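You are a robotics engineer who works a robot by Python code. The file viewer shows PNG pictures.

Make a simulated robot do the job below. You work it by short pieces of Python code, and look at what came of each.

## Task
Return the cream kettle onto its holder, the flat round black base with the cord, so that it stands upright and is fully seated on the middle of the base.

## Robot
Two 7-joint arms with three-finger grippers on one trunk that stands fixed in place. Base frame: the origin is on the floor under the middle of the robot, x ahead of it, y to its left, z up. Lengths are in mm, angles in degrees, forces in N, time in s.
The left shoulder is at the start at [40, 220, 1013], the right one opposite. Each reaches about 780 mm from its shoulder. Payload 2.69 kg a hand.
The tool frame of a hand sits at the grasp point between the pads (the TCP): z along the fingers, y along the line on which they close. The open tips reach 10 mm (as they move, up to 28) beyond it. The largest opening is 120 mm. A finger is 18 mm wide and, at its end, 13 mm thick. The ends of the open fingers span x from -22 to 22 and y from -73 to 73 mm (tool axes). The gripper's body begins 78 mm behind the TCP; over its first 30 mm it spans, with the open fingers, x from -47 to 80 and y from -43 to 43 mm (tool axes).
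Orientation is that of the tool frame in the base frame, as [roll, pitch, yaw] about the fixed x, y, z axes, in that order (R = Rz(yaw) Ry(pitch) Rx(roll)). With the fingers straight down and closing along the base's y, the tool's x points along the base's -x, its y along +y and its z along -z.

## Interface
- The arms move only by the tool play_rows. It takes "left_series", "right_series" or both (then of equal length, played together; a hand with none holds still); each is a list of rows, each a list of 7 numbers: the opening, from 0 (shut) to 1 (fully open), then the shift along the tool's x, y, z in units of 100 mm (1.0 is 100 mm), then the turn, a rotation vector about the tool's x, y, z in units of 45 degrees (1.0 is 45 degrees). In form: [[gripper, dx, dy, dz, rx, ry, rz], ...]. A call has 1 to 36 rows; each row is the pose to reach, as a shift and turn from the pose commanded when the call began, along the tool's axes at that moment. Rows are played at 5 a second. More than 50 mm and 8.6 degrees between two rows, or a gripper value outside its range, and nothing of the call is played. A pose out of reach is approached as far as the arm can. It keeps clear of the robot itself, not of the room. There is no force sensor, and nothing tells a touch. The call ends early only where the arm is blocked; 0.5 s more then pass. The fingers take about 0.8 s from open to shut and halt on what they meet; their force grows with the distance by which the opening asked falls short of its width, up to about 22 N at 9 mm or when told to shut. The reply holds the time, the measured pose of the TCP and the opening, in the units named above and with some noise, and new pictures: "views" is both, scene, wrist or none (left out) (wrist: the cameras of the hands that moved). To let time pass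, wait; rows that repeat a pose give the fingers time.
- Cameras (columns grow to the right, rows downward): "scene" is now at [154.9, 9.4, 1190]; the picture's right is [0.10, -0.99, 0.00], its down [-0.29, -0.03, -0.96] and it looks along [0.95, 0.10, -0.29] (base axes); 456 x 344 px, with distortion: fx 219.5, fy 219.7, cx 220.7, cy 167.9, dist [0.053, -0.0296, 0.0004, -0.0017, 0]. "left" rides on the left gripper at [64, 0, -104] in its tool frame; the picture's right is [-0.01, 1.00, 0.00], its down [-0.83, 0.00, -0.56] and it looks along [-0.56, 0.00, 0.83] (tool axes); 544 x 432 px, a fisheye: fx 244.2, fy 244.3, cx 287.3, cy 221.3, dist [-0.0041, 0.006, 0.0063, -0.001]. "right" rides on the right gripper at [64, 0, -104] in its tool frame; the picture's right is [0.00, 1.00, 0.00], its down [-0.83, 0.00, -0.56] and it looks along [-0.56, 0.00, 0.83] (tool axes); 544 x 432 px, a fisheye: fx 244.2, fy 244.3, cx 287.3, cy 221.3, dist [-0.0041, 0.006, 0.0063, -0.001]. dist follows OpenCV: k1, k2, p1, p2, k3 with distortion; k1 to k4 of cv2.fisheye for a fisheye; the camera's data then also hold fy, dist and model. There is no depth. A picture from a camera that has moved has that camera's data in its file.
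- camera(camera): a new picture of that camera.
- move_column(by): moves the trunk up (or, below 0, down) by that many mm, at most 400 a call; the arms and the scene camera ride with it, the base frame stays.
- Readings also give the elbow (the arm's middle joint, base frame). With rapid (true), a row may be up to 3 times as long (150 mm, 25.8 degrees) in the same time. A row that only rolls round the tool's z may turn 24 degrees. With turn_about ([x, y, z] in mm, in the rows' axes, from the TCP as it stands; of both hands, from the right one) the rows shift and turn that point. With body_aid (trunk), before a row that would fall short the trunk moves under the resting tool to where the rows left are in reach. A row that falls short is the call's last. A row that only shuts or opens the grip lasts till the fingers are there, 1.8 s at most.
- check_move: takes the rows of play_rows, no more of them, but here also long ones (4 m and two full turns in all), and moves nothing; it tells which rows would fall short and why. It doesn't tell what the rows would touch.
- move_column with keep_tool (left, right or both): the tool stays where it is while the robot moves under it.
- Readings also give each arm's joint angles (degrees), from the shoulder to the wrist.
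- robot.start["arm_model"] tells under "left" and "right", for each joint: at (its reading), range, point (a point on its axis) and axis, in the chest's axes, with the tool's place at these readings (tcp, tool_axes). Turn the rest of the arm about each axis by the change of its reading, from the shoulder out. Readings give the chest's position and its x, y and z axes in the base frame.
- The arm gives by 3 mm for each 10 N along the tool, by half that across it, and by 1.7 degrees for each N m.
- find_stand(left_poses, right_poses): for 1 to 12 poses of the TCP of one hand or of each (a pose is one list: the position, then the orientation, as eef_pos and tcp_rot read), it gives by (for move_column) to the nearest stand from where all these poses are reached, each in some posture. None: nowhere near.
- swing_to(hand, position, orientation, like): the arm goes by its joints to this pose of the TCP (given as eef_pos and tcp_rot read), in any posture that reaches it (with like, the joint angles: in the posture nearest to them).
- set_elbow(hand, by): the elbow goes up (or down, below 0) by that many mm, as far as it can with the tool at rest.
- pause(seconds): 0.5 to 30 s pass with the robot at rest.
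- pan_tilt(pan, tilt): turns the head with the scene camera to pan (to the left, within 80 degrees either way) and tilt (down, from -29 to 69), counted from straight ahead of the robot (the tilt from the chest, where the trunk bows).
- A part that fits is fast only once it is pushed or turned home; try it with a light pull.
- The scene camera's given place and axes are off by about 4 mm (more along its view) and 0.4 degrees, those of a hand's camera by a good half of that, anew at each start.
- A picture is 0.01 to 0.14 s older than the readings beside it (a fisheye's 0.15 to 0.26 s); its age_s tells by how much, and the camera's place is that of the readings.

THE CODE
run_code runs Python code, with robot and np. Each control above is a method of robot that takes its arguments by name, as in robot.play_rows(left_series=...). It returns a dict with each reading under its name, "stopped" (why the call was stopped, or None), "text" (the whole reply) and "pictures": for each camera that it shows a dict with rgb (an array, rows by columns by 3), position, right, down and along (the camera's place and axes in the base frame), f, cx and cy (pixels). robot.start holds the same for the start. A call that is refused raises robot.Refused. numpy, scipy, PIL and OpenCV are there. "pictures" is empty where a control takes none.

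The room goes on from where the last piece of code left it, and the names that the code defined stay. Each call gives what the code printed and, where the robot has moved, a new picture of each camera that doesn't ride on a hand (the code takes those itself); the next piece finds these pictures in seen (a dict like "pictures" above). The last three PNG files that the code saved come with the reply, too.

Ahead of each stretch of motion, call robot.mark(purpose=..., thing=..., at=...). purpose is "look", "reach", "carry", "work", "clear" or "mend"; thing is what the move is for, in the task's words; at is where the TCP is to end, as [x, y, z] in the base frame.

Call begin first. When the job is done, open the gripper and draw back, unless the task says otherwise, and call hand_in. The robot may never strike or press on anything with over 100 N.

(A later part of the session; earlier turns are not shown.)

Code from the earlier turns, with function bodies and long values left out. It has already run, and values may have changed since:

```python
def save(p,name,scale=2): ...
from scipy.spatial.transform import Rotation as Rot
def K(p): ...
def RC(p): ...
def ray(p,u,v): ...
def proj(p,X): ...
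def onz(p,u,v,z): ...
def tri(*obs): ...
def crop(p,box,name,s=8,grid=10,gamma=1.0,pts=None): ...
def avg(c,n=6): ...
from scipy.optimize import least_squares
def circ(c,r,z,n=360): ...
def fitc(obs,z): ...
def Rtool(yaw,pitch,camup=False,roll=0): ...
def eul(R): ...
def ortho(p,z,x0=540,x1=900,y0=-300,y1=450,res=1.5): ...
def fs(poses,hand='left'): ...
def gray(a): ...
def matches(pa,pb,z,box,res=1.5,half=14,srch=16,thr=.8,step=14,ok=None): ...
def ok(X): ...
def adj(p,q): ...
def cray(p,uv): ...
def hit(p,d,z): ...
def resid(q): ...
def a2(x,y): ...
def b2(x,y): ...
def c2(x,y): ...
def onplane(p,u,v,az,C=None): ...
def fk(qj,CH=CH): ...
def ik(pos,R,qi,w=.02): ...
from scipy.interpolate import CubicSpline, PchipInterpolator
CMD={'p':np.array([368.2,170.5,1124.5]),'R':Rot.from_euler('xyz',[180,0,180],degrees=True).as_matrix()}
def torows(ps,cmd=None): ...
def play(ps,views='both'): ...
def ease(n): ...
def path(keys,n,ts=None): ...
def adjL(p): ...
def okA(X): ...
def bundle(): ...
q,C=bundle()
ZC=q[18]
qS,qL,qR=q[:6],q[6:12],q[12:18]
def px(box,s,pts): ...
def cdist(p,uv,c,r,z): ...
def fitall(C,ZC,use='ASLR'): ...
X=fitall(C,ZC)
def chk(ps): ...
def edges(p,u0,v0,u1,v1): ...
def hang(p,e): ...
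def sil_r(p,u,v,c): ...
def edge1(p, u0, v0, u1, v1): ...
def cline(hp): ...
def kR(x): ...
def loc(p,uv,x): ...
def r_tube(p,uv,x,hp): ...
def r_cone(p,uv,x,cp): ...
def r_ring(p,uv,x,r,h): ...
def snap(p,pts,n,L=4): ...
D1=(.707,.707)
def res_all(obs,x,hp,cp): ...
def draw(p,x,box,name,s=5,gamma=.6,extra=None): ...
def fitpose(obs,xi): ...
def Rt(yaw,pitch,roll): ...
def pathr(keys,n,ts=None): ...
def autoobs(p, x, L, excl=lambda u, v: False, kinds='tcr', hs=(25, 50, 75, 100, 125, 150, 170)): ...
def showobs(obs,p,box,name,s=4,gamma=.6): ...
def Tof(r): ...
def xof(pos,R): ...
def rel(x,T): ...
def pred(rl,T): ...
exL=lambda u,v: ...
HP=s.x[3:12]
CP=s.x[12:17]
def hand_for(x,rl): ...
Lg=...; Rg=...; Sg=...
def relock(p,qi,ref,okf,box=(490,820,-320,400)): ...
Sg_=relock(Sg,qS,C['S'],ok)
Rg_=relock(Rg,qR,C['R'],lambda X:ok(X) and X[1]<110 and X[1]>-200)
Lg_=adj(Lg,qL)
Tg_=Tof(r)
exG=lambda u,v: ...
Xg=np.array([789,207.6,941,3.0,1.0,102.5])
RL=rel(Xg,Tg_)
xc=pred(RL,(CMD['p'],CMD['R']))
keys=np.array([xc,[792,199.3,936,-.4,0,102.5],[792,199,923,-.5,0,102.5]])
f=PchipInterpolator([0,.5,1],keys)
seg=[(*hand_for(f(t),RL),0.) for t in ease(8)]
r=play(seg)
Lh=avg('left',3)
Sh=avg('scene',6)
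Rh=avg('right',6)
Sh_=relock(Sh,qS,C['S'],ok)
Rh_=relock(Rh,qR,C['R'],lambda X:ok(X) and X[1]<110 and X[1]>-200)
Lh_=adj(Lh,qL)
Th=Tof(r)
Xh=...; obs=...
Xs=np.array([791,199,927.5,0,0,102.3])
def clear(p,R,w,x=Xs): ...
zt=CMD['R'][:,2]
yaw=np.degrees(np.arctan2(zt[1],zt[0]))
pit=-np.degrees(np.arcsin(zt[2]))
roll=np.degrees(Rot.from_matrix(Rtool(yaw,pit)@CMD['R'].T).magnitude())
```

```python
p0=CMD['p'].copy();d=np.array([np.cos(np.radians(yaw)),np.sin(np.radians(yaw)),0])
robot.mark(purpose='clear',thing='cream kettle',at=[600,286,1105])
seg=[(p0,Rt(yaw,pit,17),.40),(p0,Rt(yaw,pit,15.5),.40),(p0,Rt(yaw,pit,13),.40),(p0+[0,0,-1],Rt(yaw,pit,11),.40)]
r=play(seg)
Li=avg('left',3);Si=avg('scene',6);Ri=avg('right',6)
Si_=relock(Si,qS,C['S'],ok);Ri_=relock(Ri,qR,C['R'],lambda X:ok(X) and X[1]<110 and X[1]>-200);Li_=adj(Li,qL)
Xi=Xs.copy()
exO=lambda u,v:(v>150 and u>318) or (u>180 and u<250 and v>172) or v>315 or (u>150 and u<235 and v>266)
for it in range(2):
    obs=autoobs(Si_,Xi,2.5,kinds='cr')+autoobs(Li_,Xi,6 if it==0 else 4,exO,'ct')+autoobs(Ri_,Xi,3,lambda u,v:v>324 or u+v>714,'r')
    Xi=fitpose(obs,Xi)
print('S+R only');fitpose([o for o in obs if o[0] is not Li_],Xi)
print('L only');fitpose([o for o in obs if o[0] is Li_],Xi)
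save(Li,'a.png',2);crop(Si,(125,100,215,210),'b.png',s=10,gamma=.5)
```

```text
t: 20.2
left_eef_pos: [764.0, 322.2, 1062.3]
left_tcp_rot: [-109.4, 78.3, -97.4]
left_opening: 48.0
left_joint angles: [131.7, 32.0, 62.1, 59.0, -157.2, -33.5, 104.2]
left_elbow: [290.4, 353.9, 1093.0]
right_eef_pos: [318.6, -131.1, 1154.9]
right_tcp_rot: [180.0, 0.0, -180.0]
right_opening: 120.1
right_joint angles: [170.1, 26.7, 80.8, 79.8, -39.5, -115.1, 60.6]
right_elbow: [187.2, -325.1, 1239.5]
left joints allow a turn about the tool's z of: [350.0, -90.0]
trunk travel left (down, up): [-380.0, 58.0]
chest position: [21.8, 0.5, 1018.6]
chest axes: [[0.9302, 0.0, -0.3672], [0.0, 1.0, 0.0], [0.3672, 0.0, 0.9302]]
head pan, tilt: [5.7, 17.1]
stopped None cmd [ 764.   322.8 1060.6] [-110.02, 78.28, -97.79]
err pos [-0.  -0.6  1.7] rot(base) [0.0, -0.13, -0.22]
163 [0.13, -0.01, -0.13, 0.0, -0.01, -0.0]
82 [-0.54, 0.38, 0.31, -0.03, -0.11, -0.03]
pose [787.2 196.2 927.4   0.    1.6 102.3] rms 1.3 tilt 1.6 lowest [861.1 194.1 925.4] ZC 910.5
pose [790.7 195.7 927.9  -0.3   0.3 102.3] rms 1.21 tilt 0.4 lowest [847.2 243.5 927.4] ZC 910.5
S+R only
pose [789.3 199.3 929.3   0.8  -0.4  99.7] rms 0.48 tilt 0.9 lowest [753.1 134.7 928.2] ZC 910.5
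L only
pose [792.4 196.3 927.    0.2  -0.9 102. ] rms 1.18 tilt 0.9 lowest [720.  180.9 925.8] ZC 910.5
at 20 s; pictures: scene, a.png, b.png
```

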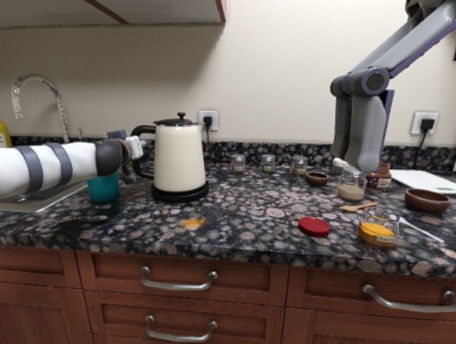

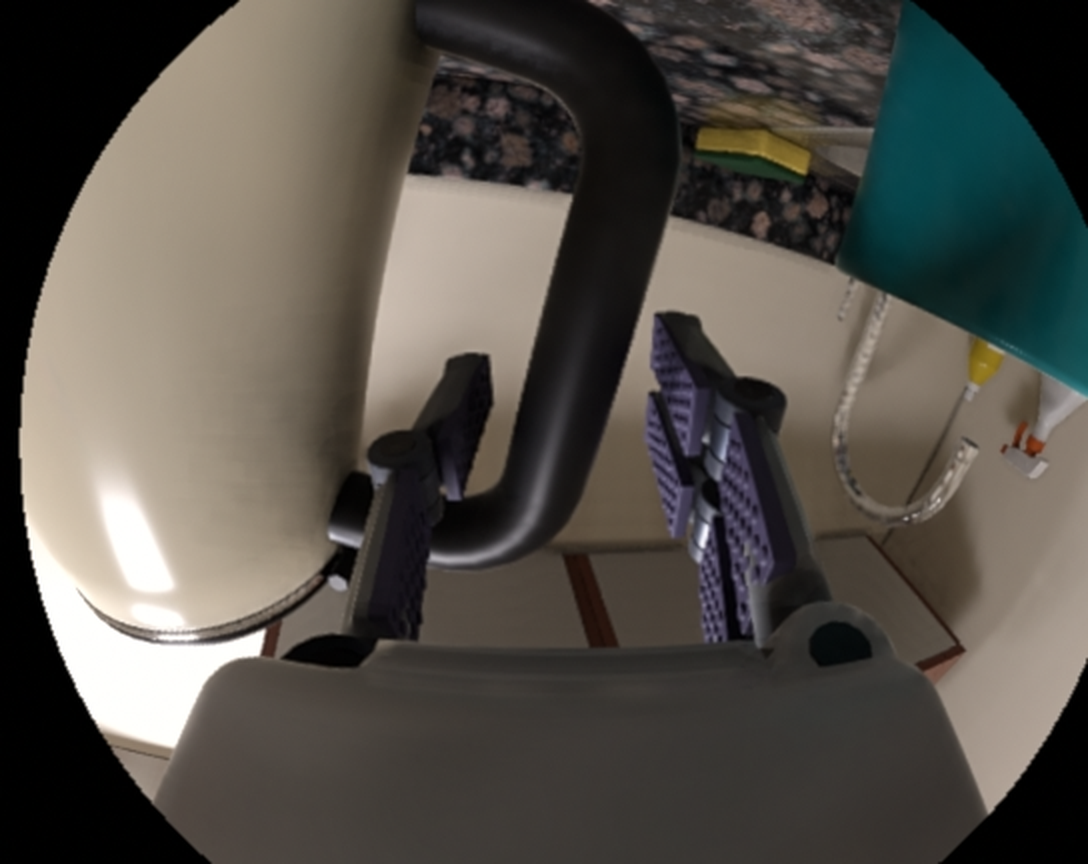

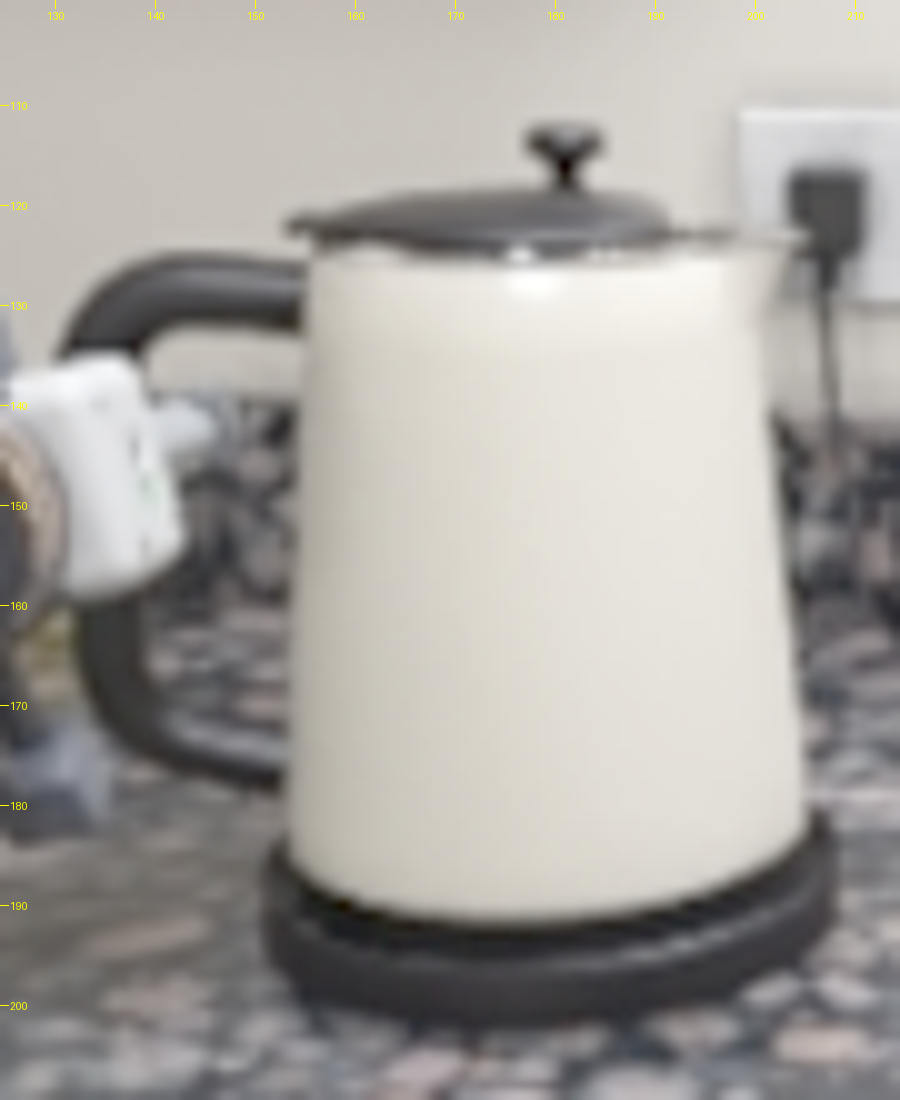

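```python
p1=CMD['p'].copy()
ka=[*p1,yaw,pit,11,.4];kb=[*(p1-60*d+[0,0,3]),yaw,pit+1,9,.4];kc=[600,280,1100,8,28,0,1]
seg=pathr([ka,kb,kc],12,ts=[0,.42,1])
for p,R,g in seg: print(p,round(g,2),clear(p,R,g*120,Xi))
t=chk(seg)['text'];print(t)
if t.startswith('every'):
    robot.mark(purpose='clear',thing='cream kettle',at=kc[:3])
    r=play(seg)
    Lj=avg('left',4);Sj=avg('scene',6);Rj=avg('right',6)
    save(Lj,'a.png',2);save(Sj,'b.png',3)
```

```text
[ 758.4  321.7 1060.7] 0.4 [ 5.1 17.6 10.6 78.1]
[ 750.   320.  1060.9] 0.4 [ 5.2 20.4 10.7 78.2]
[ 738.8  317.6 1061.4] 0.4 [ 5.4 23.2 10.8 78.2]
[ 725.3  314.5 1062.2] 0.4 [ 9.9 24.2 15.6 79.2]
[ 709.8  310.7 1063.3] 0.4 [22.2 27.7 27.1 81.8]
[ 692.6  306.5 1065.3] 0.42 [38.7 33.6 43.2 87.3]
[ 674.5  301.7 1069.7] 0.48 [58.  40.6 60.3 97.9]
[ 656.1  296.6 1075.9] 0.58 [ 76.5  50.1  77.8 112.4]
[ 638.4  291.5 1082.9] 0.7 [ 94.1  60.6  95.1 129. ]
[ 622.4  286.8 1089.8] 0.82 [110.8  72.1 111.  142.4]
[ 609.2  282.8 1095.8] 0.93 [125.3  83.2 124.2 153.4]
[ 600.  280. 1100.] 1.0 [135.7  91.9 133.5 161.3]
every row is in reach
t: 23.2
left_eef_pos: [599.8, 280.6, 1101.7]
left_tcp_rot: [-179.9, 62.5, -172.0]
left_opening: 119.7
left_joint angles: [156.5, 48.3, 65.8, 96.8, -113.1, -61.6, 62.9]
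left_elbow: [202.4, 422.0, 1154.5]
right_eef_pos: [318.3, -131.1, 1155.3]
right_tcp_rot: [180.0, 0.0, -180.0]
right_opening: 120.1
right_joint angles: [170.1, 26.7, 80.8, 79.7, -39.5, -115.2, 60.6]
right_elbow: [187.2, -325.1, 1239.5]
left joints allow a turn about the tool's z of: [240.0, -110.0]
trunk travel left (down, up): [-380.0, 58.0]
chest position: [21.8, 0.5, 1018.5]
chest axes: [[0.9301, 0.0, -0.3673], [0.0, 1.0, 0.0], [0.3673, 0.0, 0.9301]]
head pan, tilt: [5.7, 17.1]
stopped None cmd [ 600.  280. 1100.] [180.0, 62.0, -172.0]
err pos [-0.2  0.6  1.7] rot(base) [0.02, -0.5, -0.09]
at 23 s; pictures: scene, a.png, b.png
```

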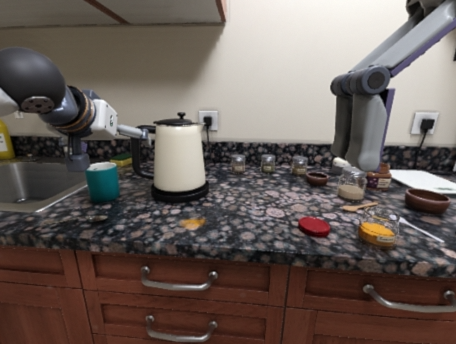

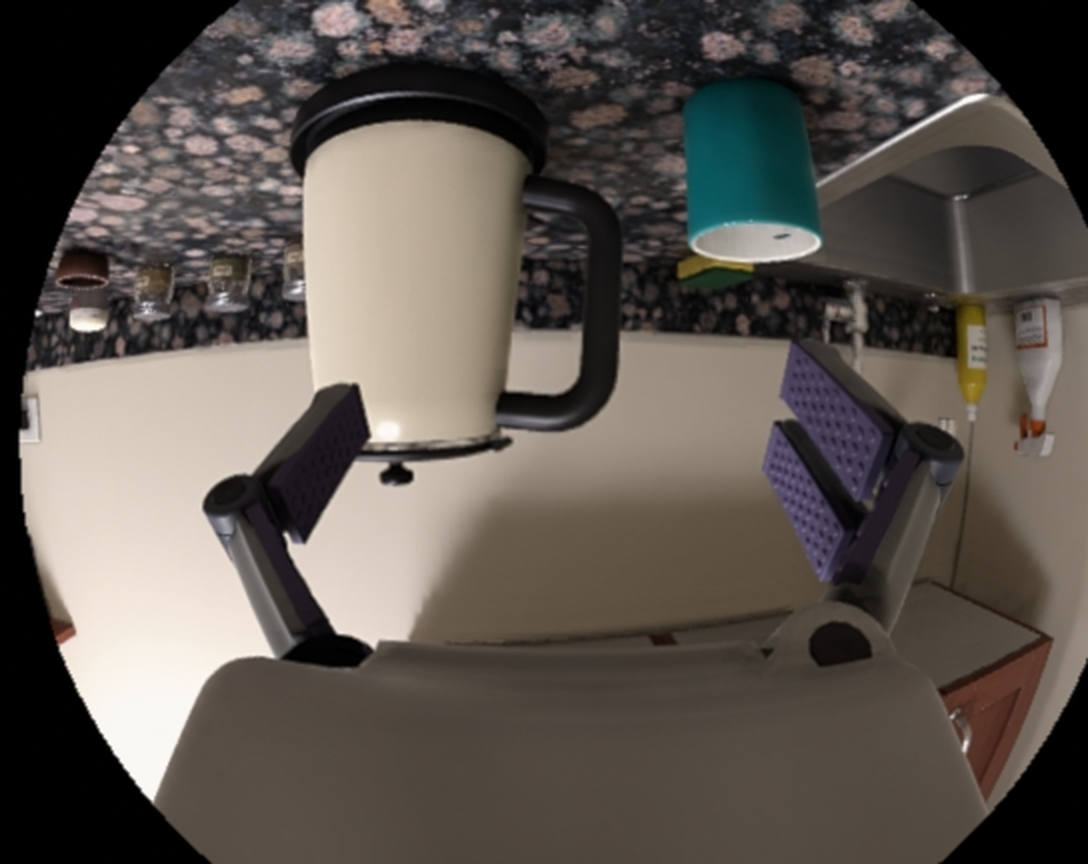

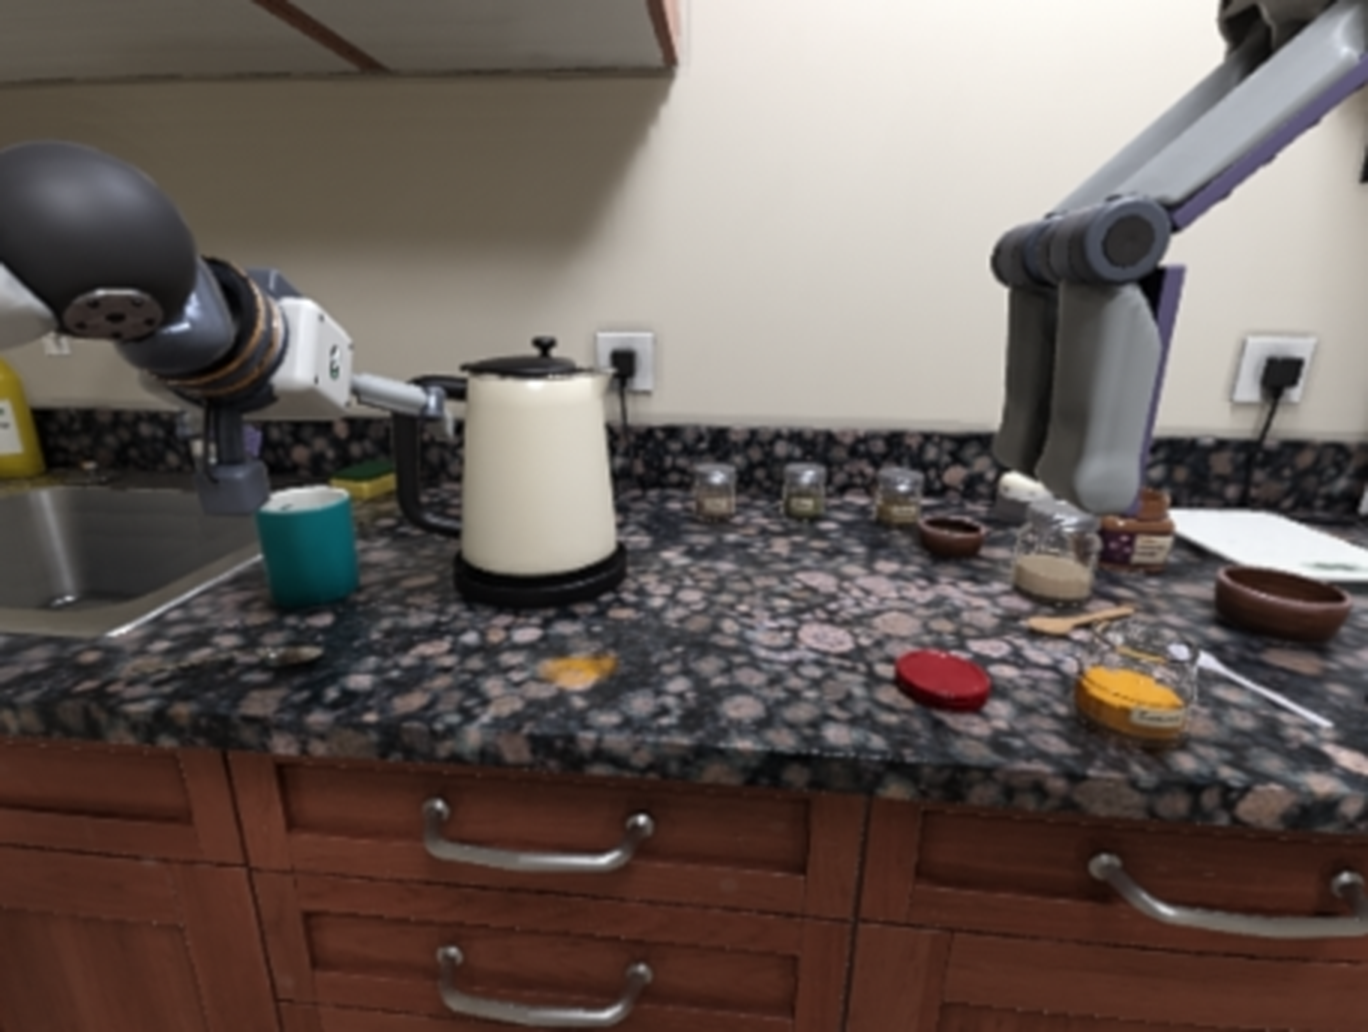

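```python
Sj_=relock(Sj,qS,C['S'],ok);Rj_=relock(Rj,qR,C['R'],lambda X:ok(X) and X[1]<110 and X[1]>-200)
Lj_=relock(Lj,qL,C['L'],lambda X:ok(X) and X[0]>630 and X[1]>0,box=(580,820,-100,400))
Xj=Xi.copy()
for it in range(3):
    obs=autoobs(Sj_,Xj,2.5,lambda u,v:u<157 and v<147,'cr')+autoobs(Lj_,Xj,4,lambda u,v:u<190 and v>188,'ctr')+autoobs(Rj_,Xj,3,lambda u,v:v>324 or u+v>714,'r')
    Xj=fitpose(obs,Xj)
print('base',X[:2],'offset',Xj[:2]-X[:2])
crop(Lj,(135,20,290,110),'a.png',s=8,gamma=.42)
crop(Lj,(135,20,290,110),'b.png',s=8,gamma=.42,pts=proj(Lj_,np.vstack([circ(X[:2],X[3],X[4],120),circ(X[:2],X[2],ZC,120),circ((0,0),CP[3],CP[4],120)@kR(Xj).T+Xj[:3]])))
```

```text
163 [0.03, 0.01, -0.08, -0.0, -0.0, -0.0]
82 [-0.64, 0.54, 0.48, -0.02, -0.11, -0.03]
31 [0.2, 0.96, 2.23, -0.12, -0.23, 0.09]
pose [791.7 198.2 925.4   0.    1.4 102.9] rms 1.64 tilt 1.4 lowest [865.7 198.  923.6] ZC 910.5
pose [791.8 198.4 925.4  -0.    1.5 104.1] rms 1.56 tilt 1.5 lowest [865.7 199.8 923.5] ZC 910.5
pose [792.3 198.2 925.5  -0.1   1.2 104.5] rms 1.55 tilt 1.2 lowest [866.2 202.7 923.9] ZC 910.5
base [791.4 199.8] offset [ 0.9 -1.6]
at 23 s; pictures: a.png, b.png
```

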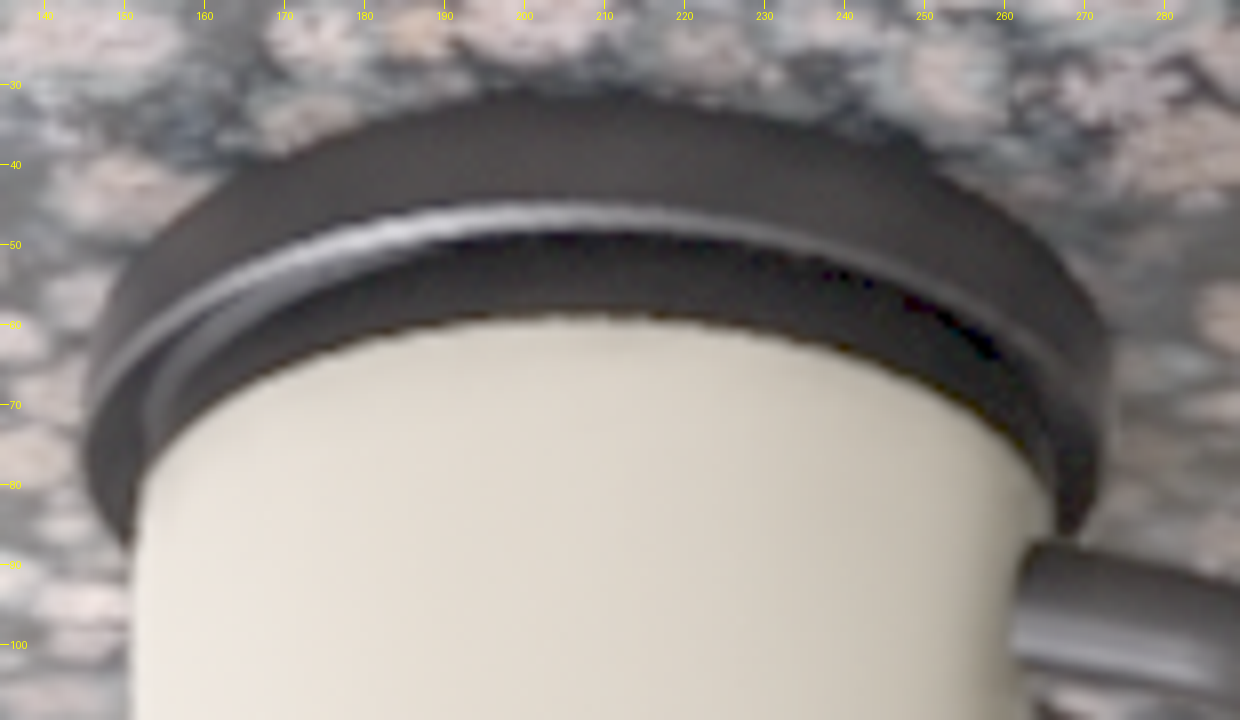

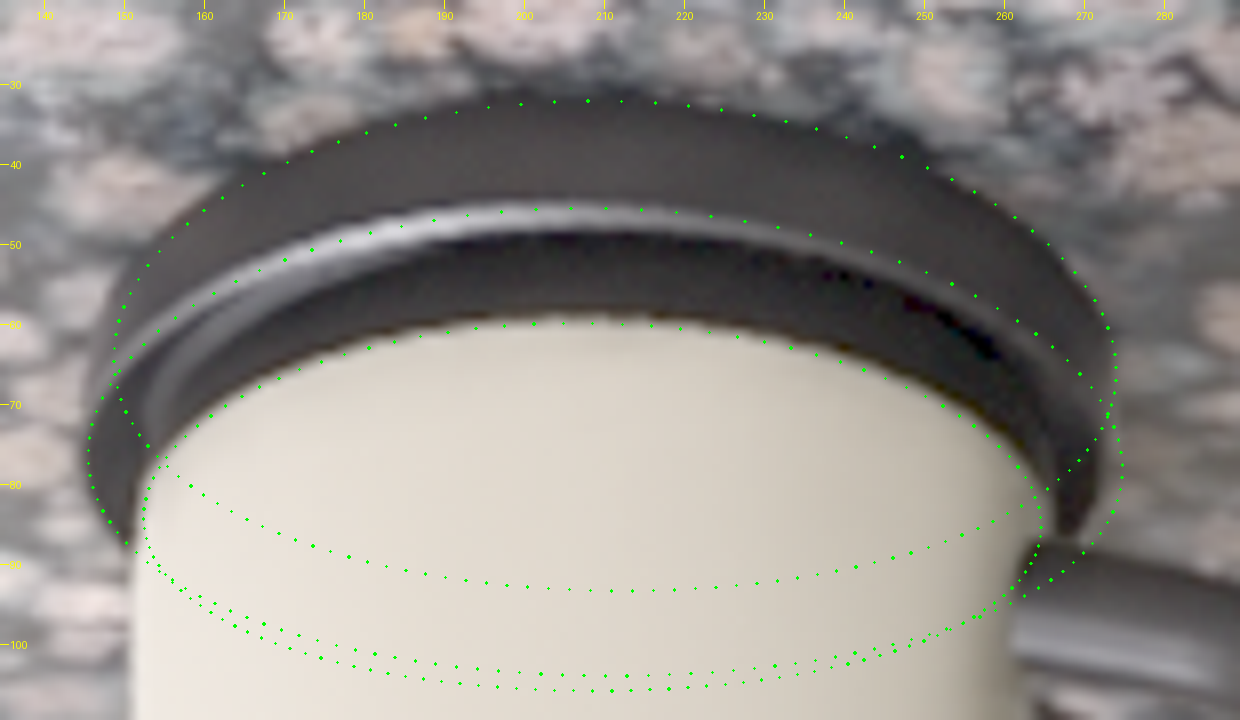

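Request:
hand_in()

```text
Handed in.
```

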